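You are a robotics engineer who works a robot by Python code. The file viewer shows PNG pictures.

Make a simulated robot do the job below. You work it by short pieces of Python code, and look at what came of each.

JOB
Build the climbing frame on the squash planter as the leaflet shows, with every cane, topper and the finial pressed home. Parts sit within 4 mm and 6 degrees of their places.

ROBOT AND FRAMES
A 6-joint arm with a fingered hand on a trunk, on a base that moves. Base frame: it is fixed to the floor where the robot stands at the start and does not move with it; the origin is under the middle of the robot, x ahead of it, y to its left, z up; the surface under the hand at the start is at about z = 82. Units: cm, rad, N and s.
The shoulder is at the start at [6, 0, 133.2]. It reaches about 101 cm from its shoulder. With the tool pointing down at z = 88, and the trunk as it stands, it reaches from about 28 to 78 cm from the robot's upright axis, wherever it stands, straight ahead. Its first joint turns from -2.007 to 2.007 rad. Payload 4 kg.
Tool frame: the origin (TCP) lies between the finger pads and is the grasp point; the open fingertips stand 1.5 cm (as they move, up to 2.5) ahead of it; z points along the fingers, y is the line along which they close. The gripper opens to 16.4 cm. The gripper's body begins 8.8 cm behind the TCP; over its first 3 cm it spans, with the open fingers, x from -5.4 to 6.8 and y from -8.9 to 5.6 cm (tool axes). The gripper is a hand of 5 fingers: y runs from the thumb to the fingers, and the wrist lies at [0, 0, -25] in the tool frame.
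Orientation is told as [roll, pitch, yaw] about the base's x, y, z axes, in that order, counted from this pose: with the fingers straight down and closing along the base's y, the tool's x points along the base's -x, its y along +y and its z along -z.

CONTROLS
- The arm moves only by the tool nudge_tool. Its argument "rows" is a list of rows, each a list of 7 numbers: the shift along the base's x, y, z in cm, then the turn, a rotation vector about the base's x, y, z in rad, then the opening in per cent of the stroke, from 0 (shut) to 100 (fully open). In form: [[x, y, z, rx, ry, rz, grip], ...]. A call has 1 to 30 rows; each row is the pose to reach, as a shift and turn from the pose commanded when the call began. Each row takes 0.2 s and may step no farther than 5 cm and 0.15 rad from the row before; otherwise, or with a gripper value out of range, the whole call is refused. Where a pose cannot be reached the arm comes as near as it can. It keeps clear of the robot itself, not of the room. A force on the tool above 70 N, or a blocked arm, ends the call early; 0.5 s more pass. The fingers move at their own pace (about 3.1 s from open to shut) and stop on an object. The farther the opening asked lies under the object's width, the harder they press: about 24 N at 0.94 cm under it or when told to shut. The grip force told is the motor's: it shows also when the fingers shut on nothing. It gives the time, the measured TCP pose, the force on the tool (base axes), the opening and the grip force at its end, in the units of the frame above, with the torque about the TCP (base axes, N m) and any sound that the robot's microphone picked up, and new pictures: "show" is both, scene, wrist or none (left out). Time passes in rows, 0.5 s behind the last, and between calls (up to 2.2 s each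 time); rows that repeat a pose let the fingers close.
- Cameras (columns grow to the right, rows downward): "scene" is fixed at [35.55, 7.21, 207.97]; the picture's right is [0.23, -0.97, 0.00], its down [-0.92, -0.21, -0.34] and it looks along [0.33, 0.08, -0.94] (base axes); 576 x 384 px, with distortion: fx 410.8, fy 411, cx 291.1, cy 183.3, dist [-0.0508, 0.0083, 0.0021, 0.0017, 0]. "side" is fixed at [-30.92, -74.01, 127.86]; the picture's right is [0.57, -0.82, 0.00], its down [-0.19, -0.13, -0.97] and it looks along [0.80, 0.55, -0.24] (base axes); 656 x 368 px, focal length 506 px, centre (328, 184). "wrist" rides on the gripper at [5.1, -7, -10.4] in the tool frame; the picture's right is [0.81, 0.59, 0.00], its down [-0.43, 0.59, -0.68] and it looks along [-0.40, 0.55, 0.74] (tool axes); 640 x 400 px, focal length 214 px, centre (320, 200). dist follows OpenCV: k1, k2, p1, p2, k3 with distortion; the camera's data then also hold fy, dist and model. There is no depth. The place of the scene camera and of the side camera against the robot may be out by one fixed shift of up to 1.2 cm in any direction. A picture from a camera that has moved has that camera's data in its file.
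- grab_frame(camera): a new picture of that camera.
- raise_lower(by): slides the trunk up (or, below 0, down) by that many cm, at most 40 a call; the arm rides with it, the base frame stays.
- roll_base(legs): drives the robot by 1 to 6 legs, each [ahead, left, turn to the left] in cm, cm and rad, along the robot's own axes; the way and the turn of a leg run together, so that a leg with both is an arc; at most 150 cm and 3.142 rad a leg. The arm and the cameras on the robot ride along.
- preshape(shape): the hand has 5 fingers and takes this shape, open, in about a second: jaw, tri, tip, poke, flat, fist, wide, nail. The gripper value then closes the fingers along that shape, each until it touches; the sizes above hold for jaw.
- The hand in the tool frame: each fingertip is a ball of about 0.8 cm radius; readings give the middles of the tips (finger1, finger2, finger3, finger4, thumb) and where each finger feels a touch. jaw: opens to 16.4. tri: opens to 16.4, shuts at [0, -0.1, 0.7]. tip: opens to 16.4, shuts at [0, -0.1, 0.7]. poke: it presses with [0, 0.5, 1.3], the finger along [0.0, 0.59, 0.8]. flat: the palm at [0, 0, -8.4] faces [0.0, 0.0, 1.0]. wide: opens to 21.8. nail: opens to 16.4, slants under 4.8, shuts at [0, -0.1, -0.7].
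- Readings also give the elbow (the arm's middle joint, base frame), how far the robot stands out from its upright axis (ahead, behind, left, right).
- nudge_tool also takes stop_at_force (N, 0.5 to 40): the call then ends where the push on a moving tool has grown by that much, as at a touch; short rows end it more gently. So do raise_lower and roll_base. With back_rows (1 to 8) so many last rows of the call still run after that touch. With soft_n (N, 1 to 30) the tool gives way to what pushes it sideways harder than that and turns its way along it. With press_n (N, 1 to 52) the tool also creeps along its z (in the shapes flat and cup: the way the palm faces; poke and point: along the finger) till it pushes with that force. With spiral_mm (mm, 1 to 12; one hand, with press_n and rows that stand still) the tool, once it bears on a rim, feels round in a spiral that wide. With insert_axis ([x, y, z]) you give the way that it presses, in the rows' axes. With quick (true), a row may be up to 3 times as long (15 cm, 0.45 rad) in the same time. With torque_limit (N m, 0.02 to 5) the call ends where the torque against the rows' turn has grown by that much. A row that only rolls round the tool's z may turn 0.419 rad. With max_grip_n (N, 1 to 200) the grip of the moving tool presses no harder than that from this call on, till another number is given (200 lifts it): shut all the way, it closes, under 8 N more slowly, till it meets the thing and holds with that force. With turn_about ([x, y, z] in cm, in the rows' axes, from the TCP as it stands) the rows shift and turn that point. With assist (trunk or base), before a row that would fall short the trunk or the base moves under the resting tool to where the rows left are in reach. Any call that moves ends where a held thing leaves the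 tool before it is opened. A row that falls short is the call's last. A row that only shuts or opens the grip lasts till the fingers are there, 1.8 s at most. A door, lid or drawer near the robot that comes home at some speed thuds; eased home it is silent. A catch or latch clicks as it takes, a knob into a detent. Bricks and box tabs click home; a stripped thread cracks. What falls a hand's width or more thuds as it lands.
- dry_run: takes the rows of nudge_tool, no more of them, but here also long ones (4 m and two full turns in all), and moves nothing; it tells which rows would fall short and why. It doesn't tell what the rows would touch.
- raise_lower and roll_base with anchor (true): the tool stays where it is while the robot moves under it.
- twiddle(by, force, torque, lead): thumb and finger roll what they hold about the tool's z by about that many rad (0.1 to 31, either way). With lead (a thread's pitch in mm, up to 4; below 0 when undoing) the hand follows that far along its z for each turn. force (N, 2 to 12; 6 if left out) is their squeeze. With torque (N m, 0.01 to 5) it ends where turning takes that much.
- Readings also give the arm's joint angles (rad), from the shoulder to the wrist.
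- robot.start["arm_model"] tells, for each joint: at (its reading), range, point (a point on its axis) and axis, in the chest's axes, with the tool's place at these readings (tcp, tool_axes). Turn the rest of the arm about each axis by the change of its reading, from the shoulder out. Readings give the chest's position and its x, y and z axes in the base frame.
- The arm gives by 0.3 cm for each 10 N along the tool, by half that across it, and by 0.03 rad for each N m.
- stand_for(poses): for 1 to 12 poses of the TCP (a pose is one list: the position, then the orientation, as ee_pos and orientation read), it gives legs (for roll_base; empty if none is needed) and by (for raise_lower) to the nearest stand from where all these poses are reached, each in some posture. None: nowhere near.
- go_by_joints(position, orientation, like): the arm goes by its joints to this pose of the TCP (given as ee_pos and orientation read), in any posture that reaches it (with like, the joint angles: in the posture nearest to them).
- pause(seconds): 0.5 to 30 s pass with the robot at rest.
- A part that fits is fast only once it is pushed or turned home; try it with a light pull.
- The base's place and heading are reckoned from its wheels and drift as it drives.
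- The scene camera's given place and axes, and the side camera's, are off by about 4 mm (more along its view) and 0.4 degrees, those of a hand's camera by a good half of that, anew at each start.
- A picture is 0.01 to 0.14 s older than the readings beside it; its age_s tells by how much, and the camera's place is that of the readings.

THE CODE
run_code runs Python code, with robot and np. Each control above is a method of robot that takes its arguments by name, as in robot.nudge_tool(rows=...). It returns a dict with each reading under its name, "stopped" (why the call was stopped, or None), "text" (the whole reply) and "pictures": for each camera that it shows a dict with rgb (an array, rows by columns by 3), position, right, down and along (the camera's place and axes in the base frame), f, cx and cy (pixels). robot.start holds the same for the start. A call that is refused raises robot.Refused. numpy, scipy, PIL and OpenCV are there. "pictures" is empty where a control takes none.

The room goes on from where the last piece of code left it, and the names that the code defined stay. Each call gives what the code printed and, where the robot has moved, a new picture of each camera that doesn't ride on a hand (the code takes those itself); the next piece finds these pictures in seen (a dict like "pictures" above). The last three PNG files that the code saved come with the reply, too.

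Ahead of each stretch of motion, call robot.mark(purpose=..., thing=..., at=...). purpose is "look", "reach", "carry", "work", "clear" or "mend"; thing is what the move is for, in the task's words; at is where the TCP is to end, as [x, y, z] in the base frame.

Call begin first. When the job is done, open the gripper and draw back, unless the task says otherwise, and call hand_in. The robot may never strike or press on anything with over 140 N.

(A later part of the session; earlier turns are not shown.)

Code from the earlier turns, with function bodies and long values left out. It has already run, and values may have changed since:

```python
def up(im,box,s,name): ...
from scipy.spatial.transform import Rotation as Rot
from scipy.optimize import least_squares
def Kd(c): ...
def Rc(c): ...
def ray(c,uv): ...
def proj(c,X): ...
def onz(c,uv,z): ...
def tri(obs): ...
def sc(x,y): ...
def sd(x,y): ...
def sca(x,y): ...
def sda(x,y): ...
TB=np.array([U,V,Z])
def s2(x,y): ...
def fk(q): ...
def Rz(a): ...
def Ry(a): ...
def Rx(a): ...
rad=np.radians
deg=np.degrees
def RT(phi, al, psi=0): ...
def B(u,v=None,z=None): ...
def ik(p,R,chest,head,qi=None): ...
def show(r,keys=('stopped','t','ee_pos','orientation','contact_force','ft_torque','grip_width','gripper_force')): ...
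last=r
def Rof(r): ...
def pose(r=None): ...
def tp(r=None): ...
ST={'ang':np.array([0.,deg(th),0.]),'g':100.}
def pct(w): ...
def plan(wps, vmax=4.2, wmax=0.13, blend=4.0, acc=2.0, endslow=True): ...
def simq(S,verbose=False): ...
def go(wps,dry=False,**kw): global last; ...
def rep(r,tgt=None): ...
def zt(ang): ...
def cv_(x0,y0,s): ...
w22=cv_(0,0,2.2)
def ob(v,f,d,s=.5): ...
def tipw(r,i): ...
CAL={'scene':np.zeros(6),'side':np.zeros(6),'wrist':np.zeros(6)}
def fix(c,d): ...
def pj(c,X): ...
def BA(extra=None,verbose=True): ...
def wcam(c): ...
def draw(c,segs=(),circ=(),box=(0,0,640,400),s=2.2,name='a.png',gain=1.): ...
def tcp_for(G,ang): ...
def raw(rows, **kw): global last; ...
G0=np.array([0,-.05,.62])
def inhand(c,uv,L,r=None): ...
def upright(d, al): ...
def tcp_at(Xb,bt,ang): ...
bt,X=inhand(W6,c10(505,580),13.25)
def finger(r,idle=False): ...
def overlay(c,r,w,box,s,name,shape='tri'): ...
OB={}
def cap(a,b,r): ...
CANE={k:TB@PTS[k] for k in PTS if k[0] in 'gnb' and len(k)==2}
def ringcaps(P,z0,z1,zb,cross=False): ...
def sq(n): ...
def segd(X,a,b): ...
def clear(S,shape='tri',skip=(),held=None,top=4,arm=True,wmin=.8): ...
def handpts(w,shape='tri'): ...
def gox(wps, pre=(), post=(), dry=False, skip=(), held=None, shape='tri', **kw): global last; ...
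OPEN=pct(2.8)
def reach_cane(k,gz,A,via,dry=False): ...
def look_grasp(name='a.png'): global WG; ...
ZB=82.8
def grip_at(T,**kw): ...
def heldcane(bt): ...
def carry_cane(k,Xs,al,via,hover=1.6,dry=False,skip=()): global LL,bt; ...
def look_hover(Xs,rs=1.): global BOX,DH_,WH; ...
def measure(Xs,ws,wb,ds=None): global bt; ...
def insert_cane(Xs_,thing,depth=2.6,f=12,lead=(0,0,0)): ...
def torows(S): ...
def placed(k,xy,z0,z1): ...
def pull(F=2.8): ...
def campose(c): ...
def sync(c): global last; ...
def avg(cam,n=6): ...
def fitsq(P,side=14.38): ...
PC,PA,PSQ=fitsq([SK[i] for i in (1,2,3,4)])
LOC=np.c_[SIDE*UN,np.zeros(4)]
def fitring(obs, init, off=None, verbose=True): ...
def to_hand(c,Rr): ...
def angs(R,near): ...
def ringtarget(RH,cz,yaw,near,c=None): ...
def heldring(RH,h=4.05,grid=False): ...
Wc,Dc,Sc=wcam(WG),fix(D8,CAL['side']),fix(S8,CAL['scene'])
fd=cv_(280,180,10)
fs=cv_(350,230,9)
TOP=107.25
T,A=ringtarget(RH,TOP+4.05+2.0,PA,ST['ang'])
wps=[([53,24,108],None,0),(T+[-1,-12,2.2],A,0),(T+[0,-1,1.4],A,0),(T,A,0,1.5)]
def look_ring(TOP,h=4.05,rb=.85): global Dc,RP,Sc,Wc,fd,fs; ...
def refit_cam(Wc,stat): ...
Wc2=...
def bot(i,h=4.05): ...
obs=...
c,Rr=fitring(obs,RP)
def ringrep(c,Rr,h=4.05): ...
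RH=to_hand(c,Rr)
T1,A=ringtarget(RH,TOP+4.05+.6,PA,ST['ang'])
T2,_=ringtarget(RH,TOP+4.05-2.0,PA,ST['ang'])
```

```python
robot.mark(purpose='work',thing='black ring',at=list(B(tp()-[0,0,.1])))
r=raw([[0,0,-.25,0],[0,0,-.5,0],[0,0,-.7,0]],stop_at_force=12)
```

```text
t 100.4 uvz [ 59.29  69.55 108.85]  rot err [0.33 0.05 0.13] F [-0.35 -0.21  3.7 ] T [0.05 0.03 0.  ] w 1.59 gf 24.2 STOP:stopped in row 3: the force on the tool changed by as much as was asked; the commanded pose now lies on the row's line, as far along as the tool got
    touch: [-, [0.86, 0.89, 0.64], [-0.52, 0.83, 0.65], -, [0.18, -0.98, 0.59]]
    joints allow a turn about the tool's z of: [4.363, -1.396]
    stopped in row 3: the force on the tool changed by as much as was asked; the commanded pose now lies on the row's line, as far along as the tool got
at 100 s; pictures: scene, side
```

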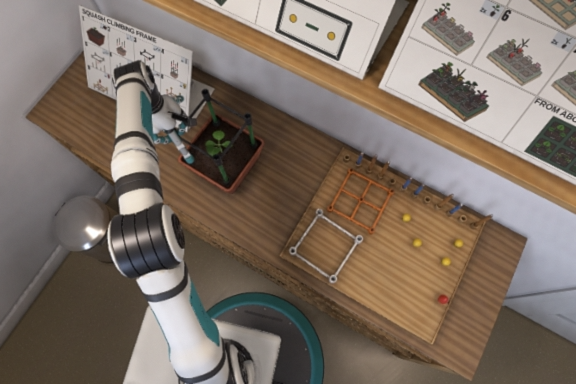

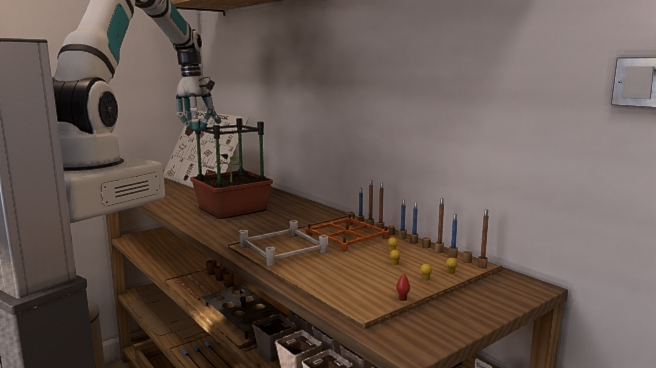

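```python
SQ={i+1:PSQ[i] for i in range(4)}
OB['k']=ringcaps([np.r_[q,0] for q in PSQ],105.8,109.85,107.5)
def dirfor(phi): return np.array([np.sin(rad(phi)),-.02,np.cos(rad(phi))])
for phi in (25,30,33):
  for al in (-20,0):
    for gz in (93.9,):
        d=dirfor(phi);L=gz-ZB;b_=G0+L*d;A=upright(d,al)
        for s in (1,2):
            T=tcp_at([*SQ[s],109.85+1.5],b_,A)
            out=[ik(B(T),RT(*A),np.r_[last['chest position'][:2],cz],0)[0][[3,4,5]] for cz in (119,127)]
            print(phi,al,s,T,clear(np.r_[T,A,0],top=2),out)
for k,al,gz in (('n1',-55,93.9),('n1',-47,93.9),('n2',-47,93.6),('n3',-47,93.6),('n4',-47,93.6)):
  for phi in (30,37):
    A=(phi,al,0);T=tcp_for([*CANE[k][:2],gz],A)
    print(k,A,clear(np.r_[T,A,OPEN],skip=[k]+(['n1'] if k=='n2' else []),top=3),ik(B(T),RT(*A),np.r_[last['chest position'][:2],127],0)[0][[3,4,5]])
```

```text
25 -20 1 [ 73.62  68.87 123.02] [('shelf', (0.32, 6, 0.0)), ('k', (8.47, 1, 0.0))] [array([ 0.87, -0.4 ,  1.36]), array([ 1.05, -0.42,  1.19])]
25 -20 2 [ 72.97  54.51 123.02] [('shelf', (0.96, 6, 0.0)), ('k', (8.47, 1, 0.0))] [array([ 1.4 , -0.39,  1.13]), array([ 1.53, -0.43,  0.96])]
25 0 1 [ 73.58  68.79 123.02] [('shelf', (1.01, 6, 0.0)), ('wall', (8.5, 4, 0.0))] [array([ 1.07, -0.32,  1.16]), array([ 1.23, -0.35,  0.98])]
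25 0 2 [ 72.94  54.42 123.02] [('shelf', (1.66, 6, 0.0)), ('wall', (9.15, 4, 0.0))] [array([ 1.5 , -0.27,  0.97]), array([ 1.63, -0.31,  0.8 ])]
30 -20 1 [ 73.57  68.89 122.99] [('shelf', (2.45, 6, 0.0)), ('k', (7.67, 1, 0.0))] [array([ 0.96, -0.49,  1.3 ]), array([ 1.12, -0.53,  1.14])]
30 -20 2 [ 72.92  54.53 122.99] [('shelf', (3.08, 6, 0.0)), ('k', (7.67, 1, 0.0))] [array([ 1.46, -0.49,  1.07]), array([ 1.59, -0.55,  0.91])]
30 0 1 [ 73.54  68.79 122.99] [('shelf', (3.23, 6, 0.0)), ('k', (8.54, 1, 0.0))] [array([ 1.17, -0.41,  1.06]), array([ 1.31, -0.46,  0.89])]
30 0 2 [ 72.89  54.42 122.99] [('shelf', (3.87, 6, 0.0)), ('k', (8.54, 1, 0.0))] [array([ 1.58, -0.36,  0.87]), array([ 1.71, -0.43,  0.7 ])]
33 -20 1 [ 73.55  68.9  122.97] [('shelf', (3.73, 6, 0.0)), ('k', (7.24, 1, 0.0))] [array([ 1.01, -0.55,  1.26]), array([ 1.16, -0.59,  1.11])]
33 -20 2 [ 72.9   54.54 122.97] [('shelf', (4.35, 6, 0.0)), ('k', (7.24, 1, 0.0))] [array([ 1.5 , -0.56,  1.03]), array([ 1.62, -0.63,  0.89])]
33 0 1 [ 73.51  68.79 122.97] [('shelf', (4.57, 6, 0.0)), ('k', (8.18, 1, 0.0))] [array([ 1.23, -0.47,  1.  ]), array([ 1.36, -0.53,  0.85])]
33 0 2 [ 72.86  54.42 122.97] [('shelf', (5.2, 6, 0.0)), ('k', (8.18, 1, 0.0))] [array([ 1.63, -0.42,  0.81]), array([ 1.75, -0.51,  0.65])]
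n1 (30, -55, 0) [('b1', (0.33, 2, 0.0)), ('wall', (0.96, 3, 0.0)), ('n2', (2.06, 5, 0.0))] [ 1.33 -0.78  0.65]
n1 (37, -55, 0) [('b1', (0.11, 2, 0.0)), ('wall', (1.36, 3, 0.0)), ('n2', (2.06, 5, 0.0))] [ 1.38 -1.03  0.66]
n1 (30, -47, 0) [('b1', (0.16, 2, 0.0)), ('wall', (1.3, 3, 0.0)), ('n2', (1.75, 5, 0.0))] [ 1.4  -0.82  0.55]
n1 (37, -47, 0) [('b1', (-0.07, 2, 0.0)), ('n2', (1.76, 5, 0.0)), ('wall', (1.78, 3, 0.0))] [ 1.46 -1.13  0.55]
n2 (30, -47, 0) [('wall', (1.28, 3, 0.0)), ('b1', (1.99, 2, 0.0)), ('o', (4.07, 1, 0.0))] [ 1.4  -0.82  0.51]
n2 (37, -47, 0) [('b1', (1.4, 2, 0.0)), ('wall', (1.76, 3, 0.0)), ('o', (2.91, 1, 0.0))] [ 1.46 -1.17  0.5 ]
n3 (30, -47, 0) [('wall', (1.38, 3, 0.0)), ('b4', (1.85, 5, 0.0)), ('b3', (2.03, 2, 0.0))] [ 1.22 -0.59  0.43]
n3 (37, -47, 0) [('b3', (1.44, 2, 0.0)), ('wall', (1.86, 3, 0.0)), ('b4', (1.86, 5, 0.0))] [ 1.32 -1.05  0.34]
n4 (30, -47, 0) [('wall', (1.7, 3, 0.0)), ('b4', (2.11, 2, 0.0)), ('y3', (3.78, 1, 0.0))] [ 0.92 -0.32  0.51]
n4 (37, -47, 0) [('b4', (1.53, 2, 0.0)), ('wall', (2.18, 3, 0.0)), ('y3', (2.43, 1, 0.0))] [ 1.07 -0.64  0.33]
at 100 s; pictures: none, as the robot has not moved
```

```python
def armclear(S):
    _,Q,W=simq(S);m=99
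    for e,el,wr in W:
        X=el+(wr-el)*np.linspace(0,1,15)[:,None];rr=np.linspace(7,4.8,15)
        m=min(m,(np.hypot(np.maximum(68.4-X[:,0],0),np.maximum(147.5-X[:,2],0))-rr).min())
    return round(m,2)
_clear=clear
def clear(S,**kw):
    out=_clear(S,**kw);S=np.atleast_2d(S)
    if len(S)>1: out=sorted(out+[('forearm-shelf',(float(armclear(S)),0,0))],key=lambda x:x[1][0])
    return out
robot.mark(purpose='clear',thing='black ring',at=list(B(tp()+[0,0,6])))
r=raw([[0,0,0,pct(3.6)]])
r=robot.raise_lower(by=6);last=r;rep(r);print(r['chest position'])
AC=(33,-66,0);OP=pct(2.6)
T=tcp_for([*CANE['n1'][:2],94.0],AC)
wps=[([62,52,116],(12,-68,70),OP),(T+[-7,9,11],AC,OP),(T-4*zt(AC)+[0,0,1.5],AC,OP),(T,AC,OP,1.5)]
S=gox(wps,dry=True,blend=4)
```

```text
t 102.7 uvz [ 59.49  69.44 108.71]  rot err [ 0.31 -0.03  0.19] F [-0.3 -0.4  0.2] T [-0.03  0.03 -0.01] w 3.65 gf 0.2 
    mean force: [0.05, 0.13, 0.86]
    joints allow a turn about the tool's z of: [4.363, -1.396]
t 104.0 uvz [ 59.63  69.35 114.76]  rot err [ 0.23 -0.    0.08] F [-0.01  0.73  0.  ] T [ 0.02 -0.   -0.02] w 3.65 gf 0.1 
[16.71, 20.25, 125.16]
rows 22 maxdq 0.13 lim [1.43 0.71 0.87 2.07 0.21 1.52] j6 [0.82 1.2 ] clear [('n1', (0.43, 3, 20.0)), ('b1', (0.75, 2, 21.0)), ('wall', (0.8, 3, 21.0)), ('n2', (2.47, 5, 21.0)), ('forearm-shelf', (6.04, 0, 0))]
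at 104 s; pictures: scene, side
```

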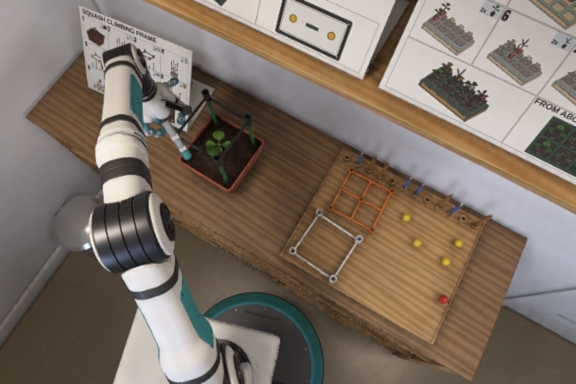

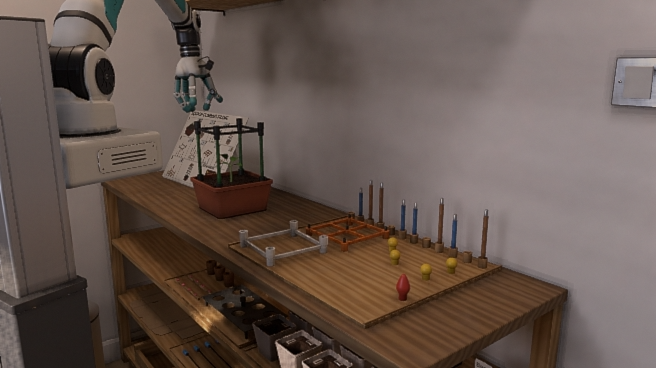

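```python
robot.mark(purpose='reach',thing='brown cane',at=list(B(T)))
r=gox(wps,blend=4)
look_grasp()
```

```text
rows 22 maxdq 0.13 lim [1.43 0.71 0.87 2.07 0.21 1.52] j6 [0.82 1.2 ] clear [('n1', (0.43, 3, 20.0)), ('b1', (0.75, 2, 21.0)), ('wall', (0.8, 3, 21.0)), ('n2', (2.47, 5, 21.0)), ('forearm-shelf', (6.04, 0, 0))]
t 109.5 uvz [86.26 19.91 94.58] err [-0.15  0.24 -0.01] rot err [-0.23 -0.03 -0.09] F [ 0.06 -0.19 -0.7 ] T [ 0.    0.   -0.02] w 2.62 gf 0.1 
    joints allow a turn about the tool's z of: [2.793, -3.142]
at 110 s; pictures: scene, side, a.png
```

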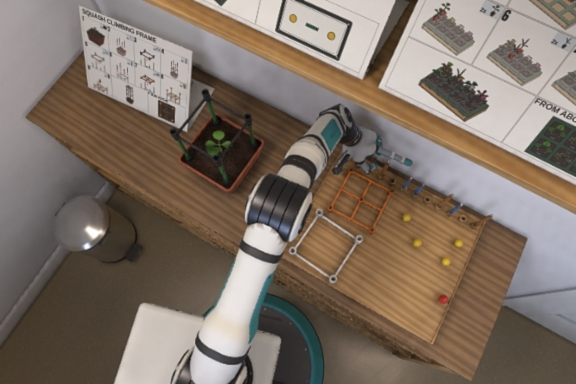

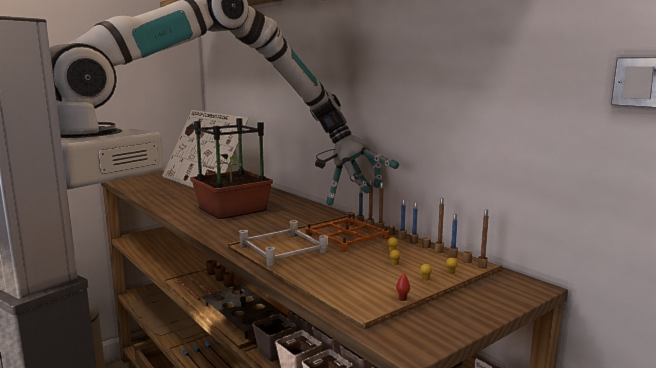

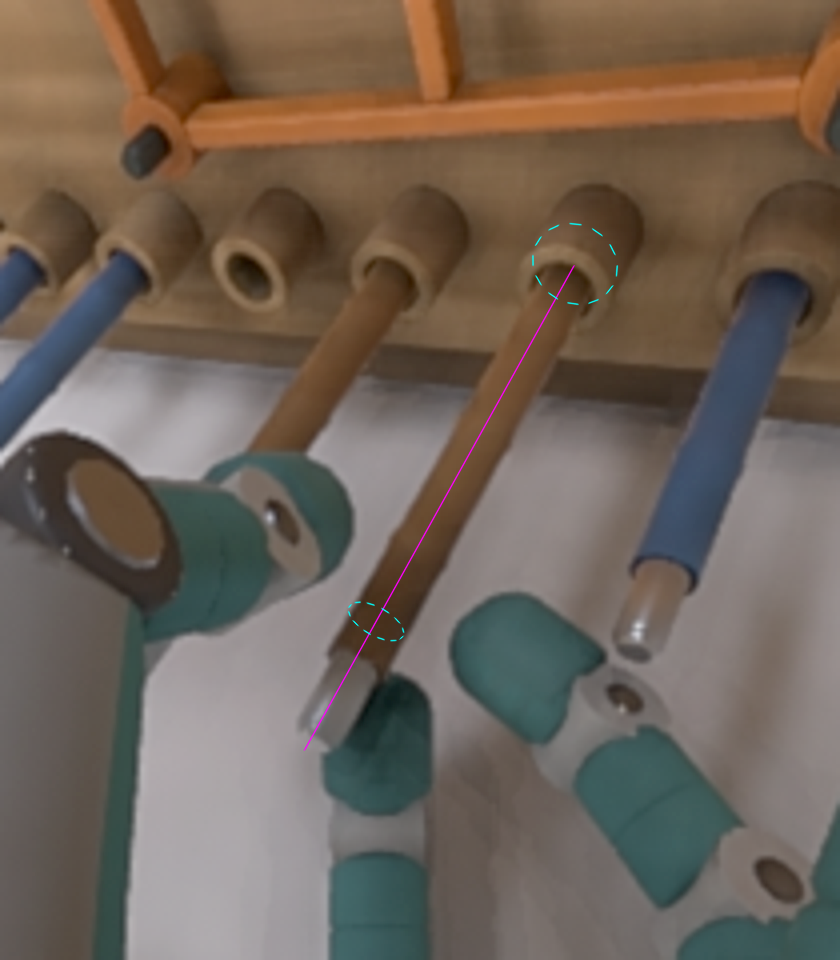

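```python
print(tp()-T)
r=grip_at((T+tp())/2+[.04,0,0])
def carry2(k,Xs,al,via,creep=5,hover=1.6,dry=False,end=(0,-.8,1.2)):
    global bt,LL
    p=tp();LL=(p+TB@pose()[1]@G0)[2]-ZB
    d=dirfor(ST['ang'][0]-creep);bt=G0+LL*d;A=upright(d,al)
    T=tcp_at(np.array(Xs)+[0,0,hover],bt,A)
    wps=[(p+[0,0,3.3],None,0,1.6)]+[(v,(A[0] if i else ST['ang'][0],a,A[2] if i else 0),0) for i,(v,a) in enumerate(via)]+[(T+end,A,0),(T,A,0,1.3)]
    if not dry: robot.mark(purpose='carry',thing={'g':'green','n':'brown','b':'blue'}[k[0]]+' cane',at=list(B(T)))
    return gox(wps,dry=dry,blend=3,held=heldcane(bt),skip=[k])
Xs0=np.r_[SQ[1],109.85]
via=[([81,23,104],-60),([68,48,123],-15)]
S=carry2('n1',Xs0,0,via,dry=True,end=(-1.5,-3,.8))
```

```text
[-0.11  0.24 -0.01]
t 111.2 uvz [86.26 19.7  94.57]  rot err [-0.24  0.02 -0.12] F [-0.71 -0.42 -0.2 ] T [0.04 0.01 0.  ] w 0.85 gf 24.3 
    mean force: [-0.24, 0.28, 0.39]
    touch: [-, [0.21, 0.47, 0.84], [-0.56, 0.63, 0.51], -, [-0.16, -0.52, 0.66]]
    joints allow a turn about the tool's z of: [2.793, -3.142]
rows 20 maxdq 0.13 lim [1.49 0.52 0.7  2.07 0.44 2.4 ] j6 [0.74 0.97] clear [('k', (1.04, 9, 19.0)), ('board', (1.54, 9, 0.0)), ('wall', (1.6, 3, 0.0)), ('n2', (1.75, 9, 0.0)), ('forearm-shelf', (2.13, 0, 0))]
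at 111 s; pictures: scene, side
```

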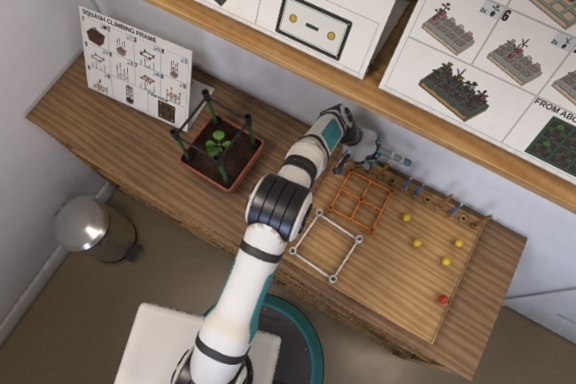

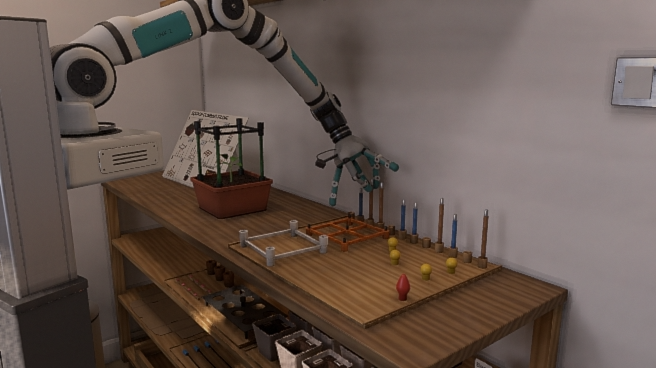

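```python
r=carry2('n1',Xs0,0,via,end=(-1.5,-3,.8))
look_hover(Xs0)
up(DH_['rgb'],(150,0,310,150),6,'c.png')
```

```text
rows 20 maxdq 0.13 lim [1.49 0.52 0.7  2.07 0.44 2.4 ] j6 [0.74 0.97] clear [('k', (1.04, 9, 19.0)), ('board', (1.54, 9, 0.0)), ('wall', (1.6, 3, 0.0)), ('n2', (1.75, 9, 0.0)), ('forearm-shelf', (2.13, 0, 0))]
t 115.7 uvz [ 73.48  68.92 123.22] err [-0.08  0.13 -0.03] rot err [-0.01  0.22 -0.35] F [-0.49  0.58 -0.9 ] T [-0.01 -0.   -0.01] w 0.65 gf 16.6 
    touch: [-, [-0.05, 0.35, 0.75], [-0.69, 0.47, 0.63], -, [-0.23, -0.36, 0.58]]
    joints allow a turn about the tool's z of: [3.491, -2.269]
pred bottom px [393.36 461.48] socket px [422.21 355.56]
at 116 s; pictures: scene, side, a.png, b.png, c.png
```

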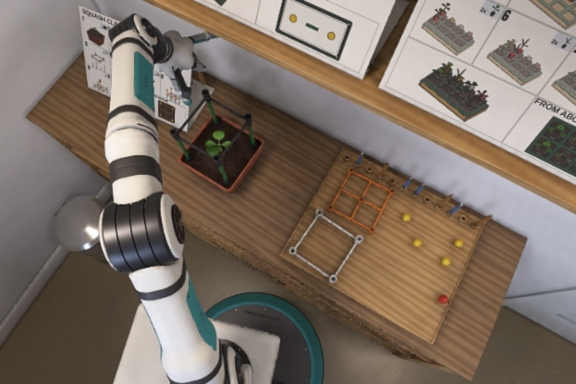

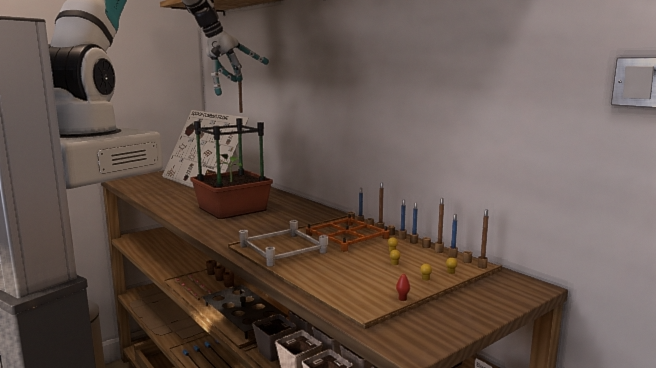

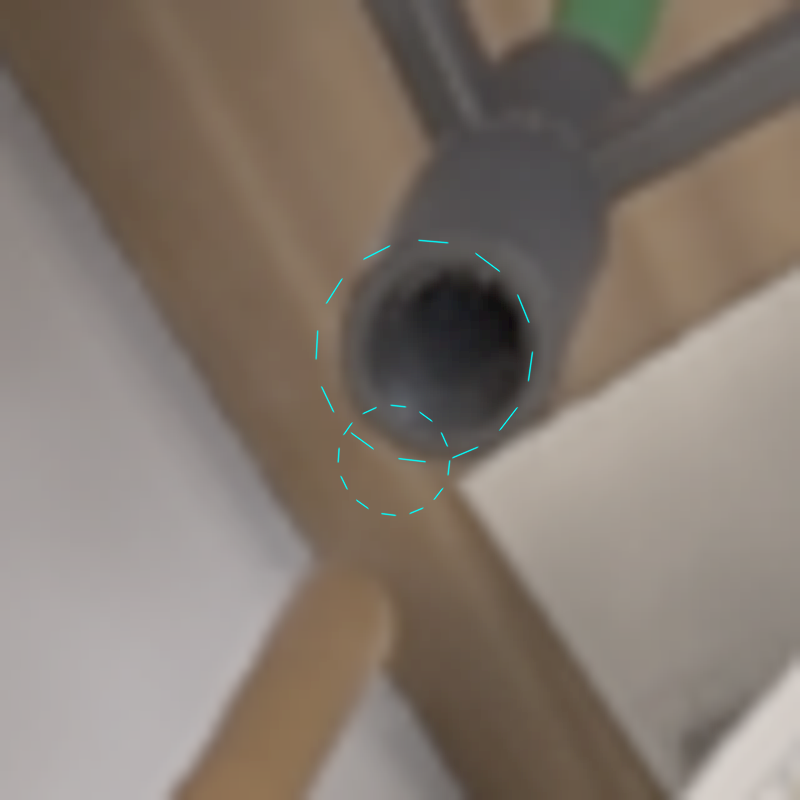

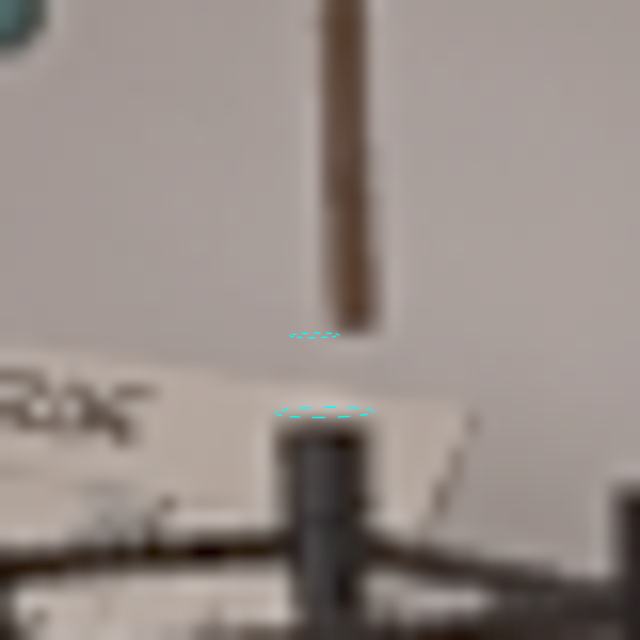

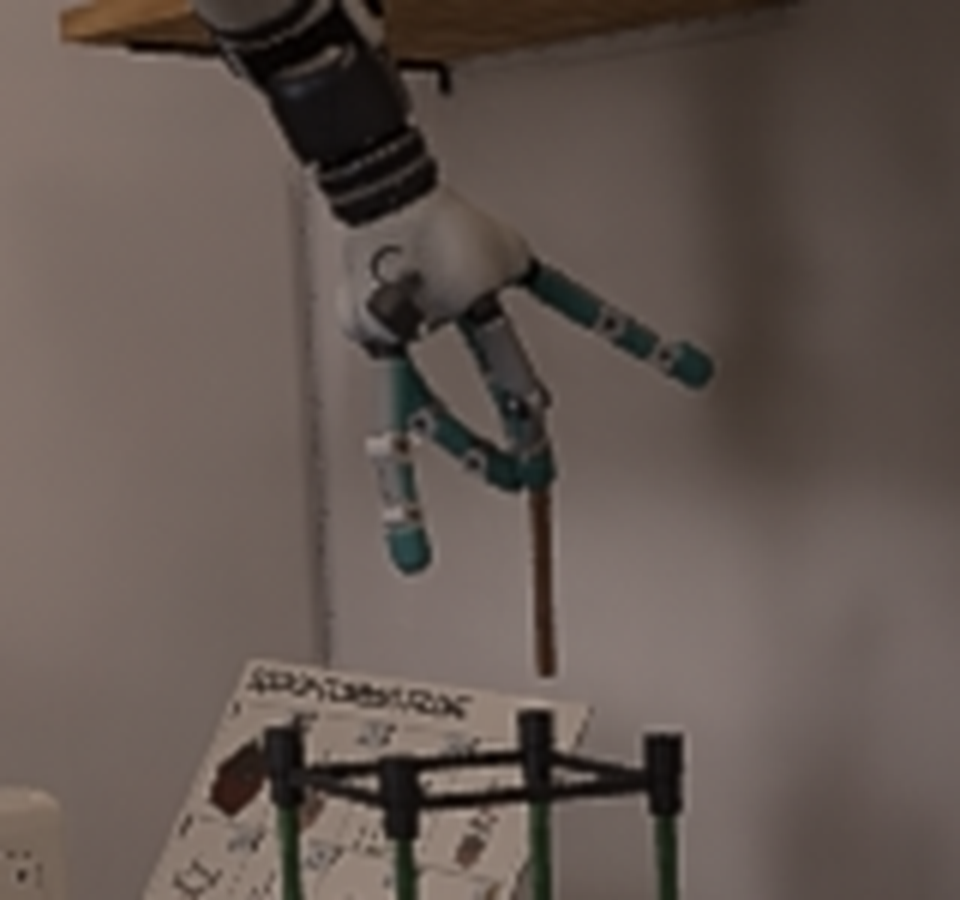

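```python
print(last['fingertips'])
G0s=G0.copy()
G0=np.array([-.3,-.0,.62])
Xs0[2]=109.75
Xs=measure(Xs0,(447,352),(340,612),(32,-95))
p,R=pose()
draw(wcam(WH),segs=[(p+R@G0,p+R@bt)],box=(250,50,430,260),s=5,name='a.png',gain=1.5)
```

```text
[[8.84, -2.84, 0.47], [0.37, 0.41, 0.47], [-0.75, 0.9, 0.61], [-9.92, -3.13, 0.02], [-0.03, -0.82, 0.48]]
socket [ 73.68  68.86 109.75] foot-socket [1.28 0.94 1.78] L 11.34 res [-1.05  0.02  0.6  -0.89  0.06] upright [23.73  0.    8.86]
at 116 s; pictures: a.png
```

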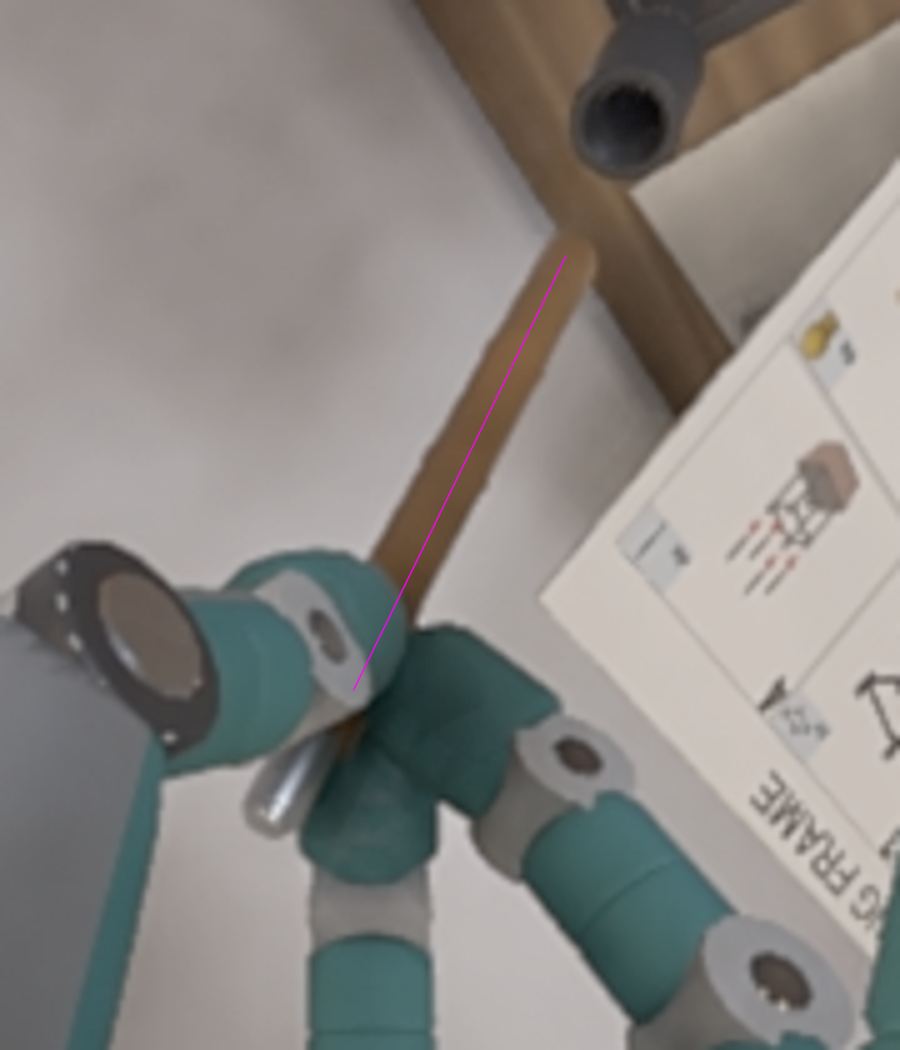

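```python
G0=np.array([-.6,-.05,.62])
Xs=measure(Xs0,(447,352),(340,612),(32,-95))
A=upright(bt-G0,0);A=(max(A[0],26.5),0,A[2]*.8)
T1=tcp_at(Xs+[0,0,.8],bt,A)
print(clear(np.r_[T1,A,0]))
r=go([(T1,A,0,1.)])
print(r['fingertips'])
look_hover(Xs)
```

```text
socket [ 73.68  68.86 109.75] foot-socket [1.26 0.92 1.83] L 11.42 res [-1.17 -0.02  1.11 -0.99 -0.31] upright [25.19  0.    8.59]
[('shelf', (2.78, 6, 0.0)), ('wall', (9.14, 4, 0.0)), ('k', (9.32, 1, 0.0)), ('g3', (11.83, 1, 0.0))]
t 116.7 uvz [ 73.44  68.82 123.16] err [0.84 0.13 0.91] rot err [-0.84  0.62  1.87] F [0.48 0.14 0.4 ] T [-0.    0.01 -0.01] w 0.0 gf 3.2 STOP:stopped in row 3: the held thing left the tool; the commanded pose is now the measured one
    joints allow a turn about the tool's z of: [3.665, -2.269]
    heard: thud
    stopped in row 3: the held thing left the tool; the commanded pose is now the measured one
[[11.23, -3.72, -0.95], [0.48, 0.51, 1.05], [-0.77, 0.86, 0.77], [-11.13, -3.62, -0.86], [-0.01, -0.83, 0.68]]
pred bottom px [350.6  511.86] socket px [466.47 294.84]
at 117 s; pictures: scene, side, a.png, b.png
```

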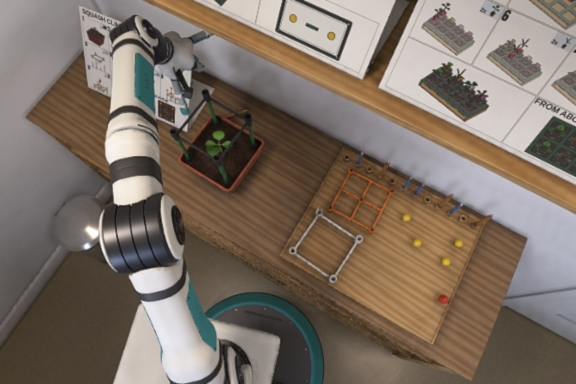

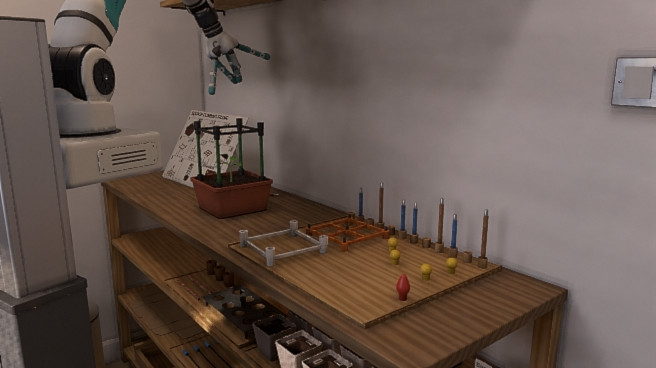

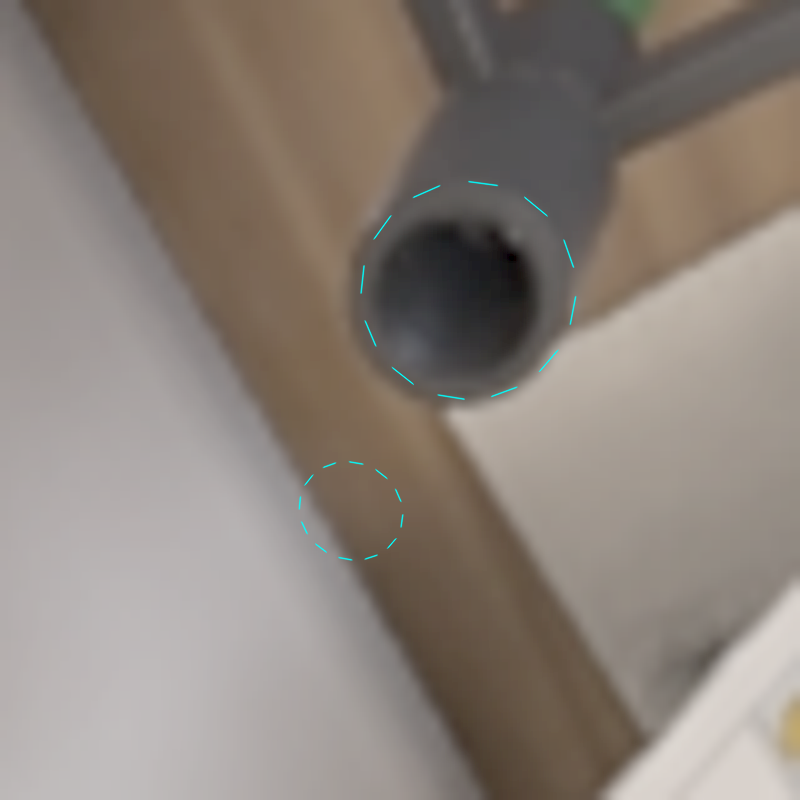

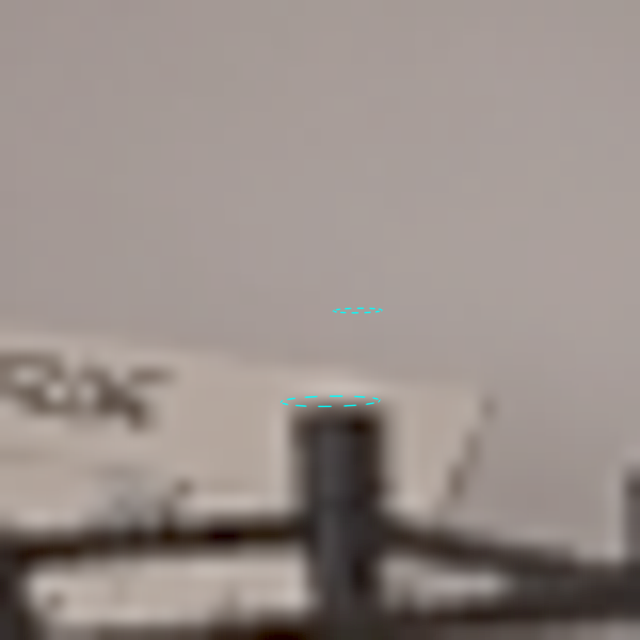

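```python
S9=avg('scene',8);D9=avg('side',8);W9=avg('wrist',4)
draw(fix(S9,CAL['scene']),box=(170,50,350,200),s=7,name='a.png',gain=1.4)
draw(fix(D9,CAL['side']),box=(200,150,350,240),s=8,name='b.png',gain=1.6)
draw(wcam(W9),name='c.png',gain=1.3)
print(robot.grab_frame(camera='scene')['text'])
```

```text
taken
at 117 s; pictures: a.png, b.png, c.png
```

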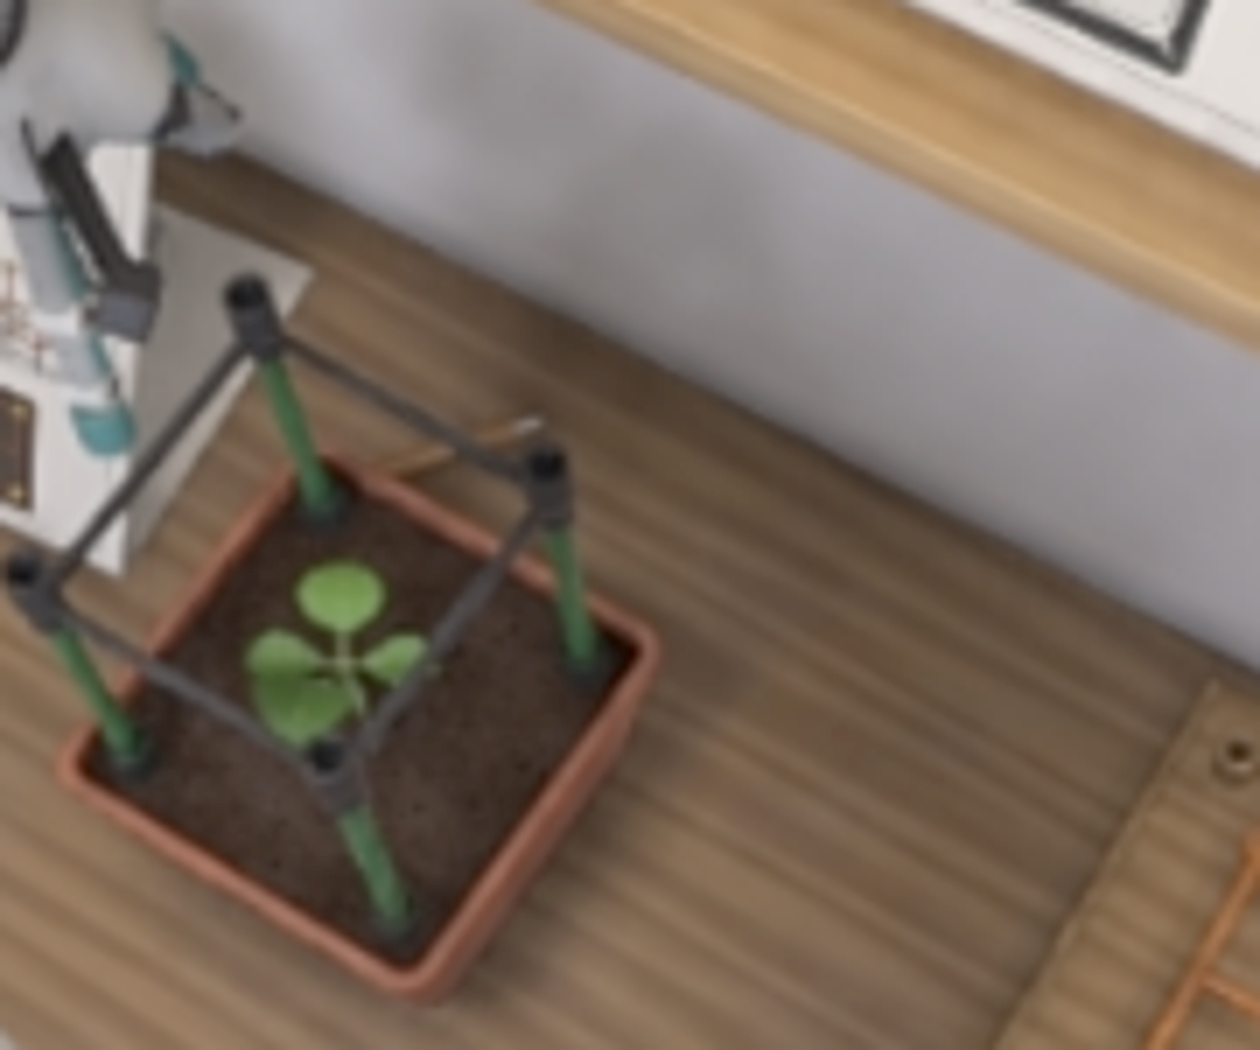

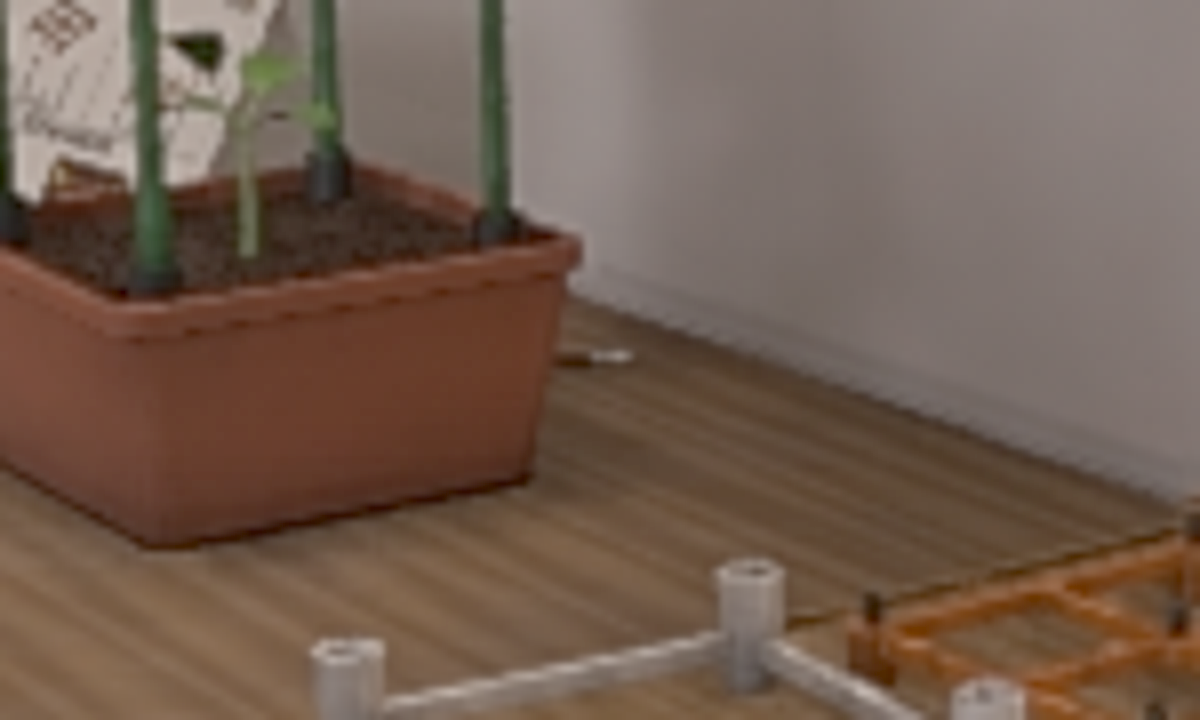

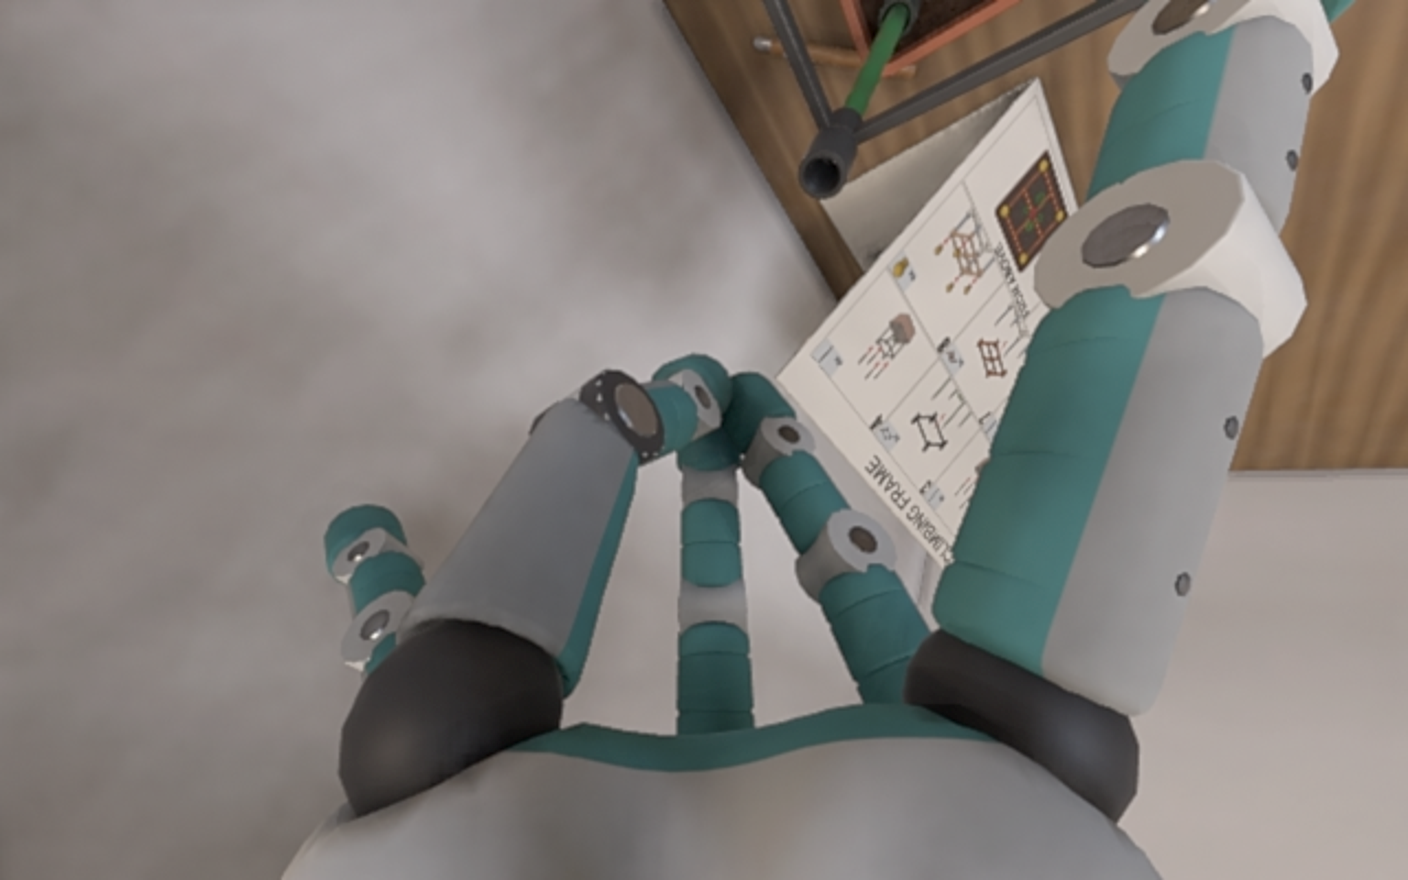

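```python
G0=G0s.copy()
Sc=fix(S9,CAL['scene']);Dc=fix(D9,CAL['side']);Wc=wcam(W9)
a7=cv_(170,50,7);b8=cv_(200,150,8)
X,e=tri([(Sc,a7(527,427)),(Dc,b8(611,356)),(Wc,w22(763,44))]);print('metal',TB@X,e)
for z in (82.5,82.7):
    print(TB@onz(Wc,w22(912,72),z),TB@onz(Wc,w22(850,60),z),TB@onz(Sc,a7(400,469),z),TB@onz(Sc,a7(527,427),z))
print('stand corner',TB@onz(Sc,a7(312,270),82.2),TB@onz(Wc,w22(822,203),82.2),'leaflet foot',TB@onz(Sc,a7(120,574),82.2),TB@onz(Wc,w22(1040,78),82.2))
print('planter foot',TB@onz(Dc,b8(533,478),82.1),TB@onz(Dc,b8(152,548),82.1))
print('rim',tri([(Sc,a7(660,645)),(Dc,b8(582,240))])[0]@TB.T)
draw(Wc,box=(320,0,500,110),s=7,name='c.png',gain=1.3)
```

```text
metal [86.07 66.5  82.33] [0.11 0.05 0.09]
[76.48 74.71 82.5 ] [80.32 71.41 82.5 ] [80.79 70.59 82.5 ] [85.88 66.36 82.5 ]
[76.43 74.65 82.7 ] [80.25 71.37 82.7 ] [80.71 70.5  82.7 ] [85.8  66.29 82.7 ]
stand corner [88.34 80.87 82.2 ] [88.12 81.32 82.2 ] leaflet foot [69.28 79.55 82.2 ] [68.89 79.9  82.2 ]
planter foot [73.72 53.17 82.1 ] [57.64 54.13 82.1 ]
rim [75.39 51.72 91.8 ]
at 117 s; pictures: c.png
```

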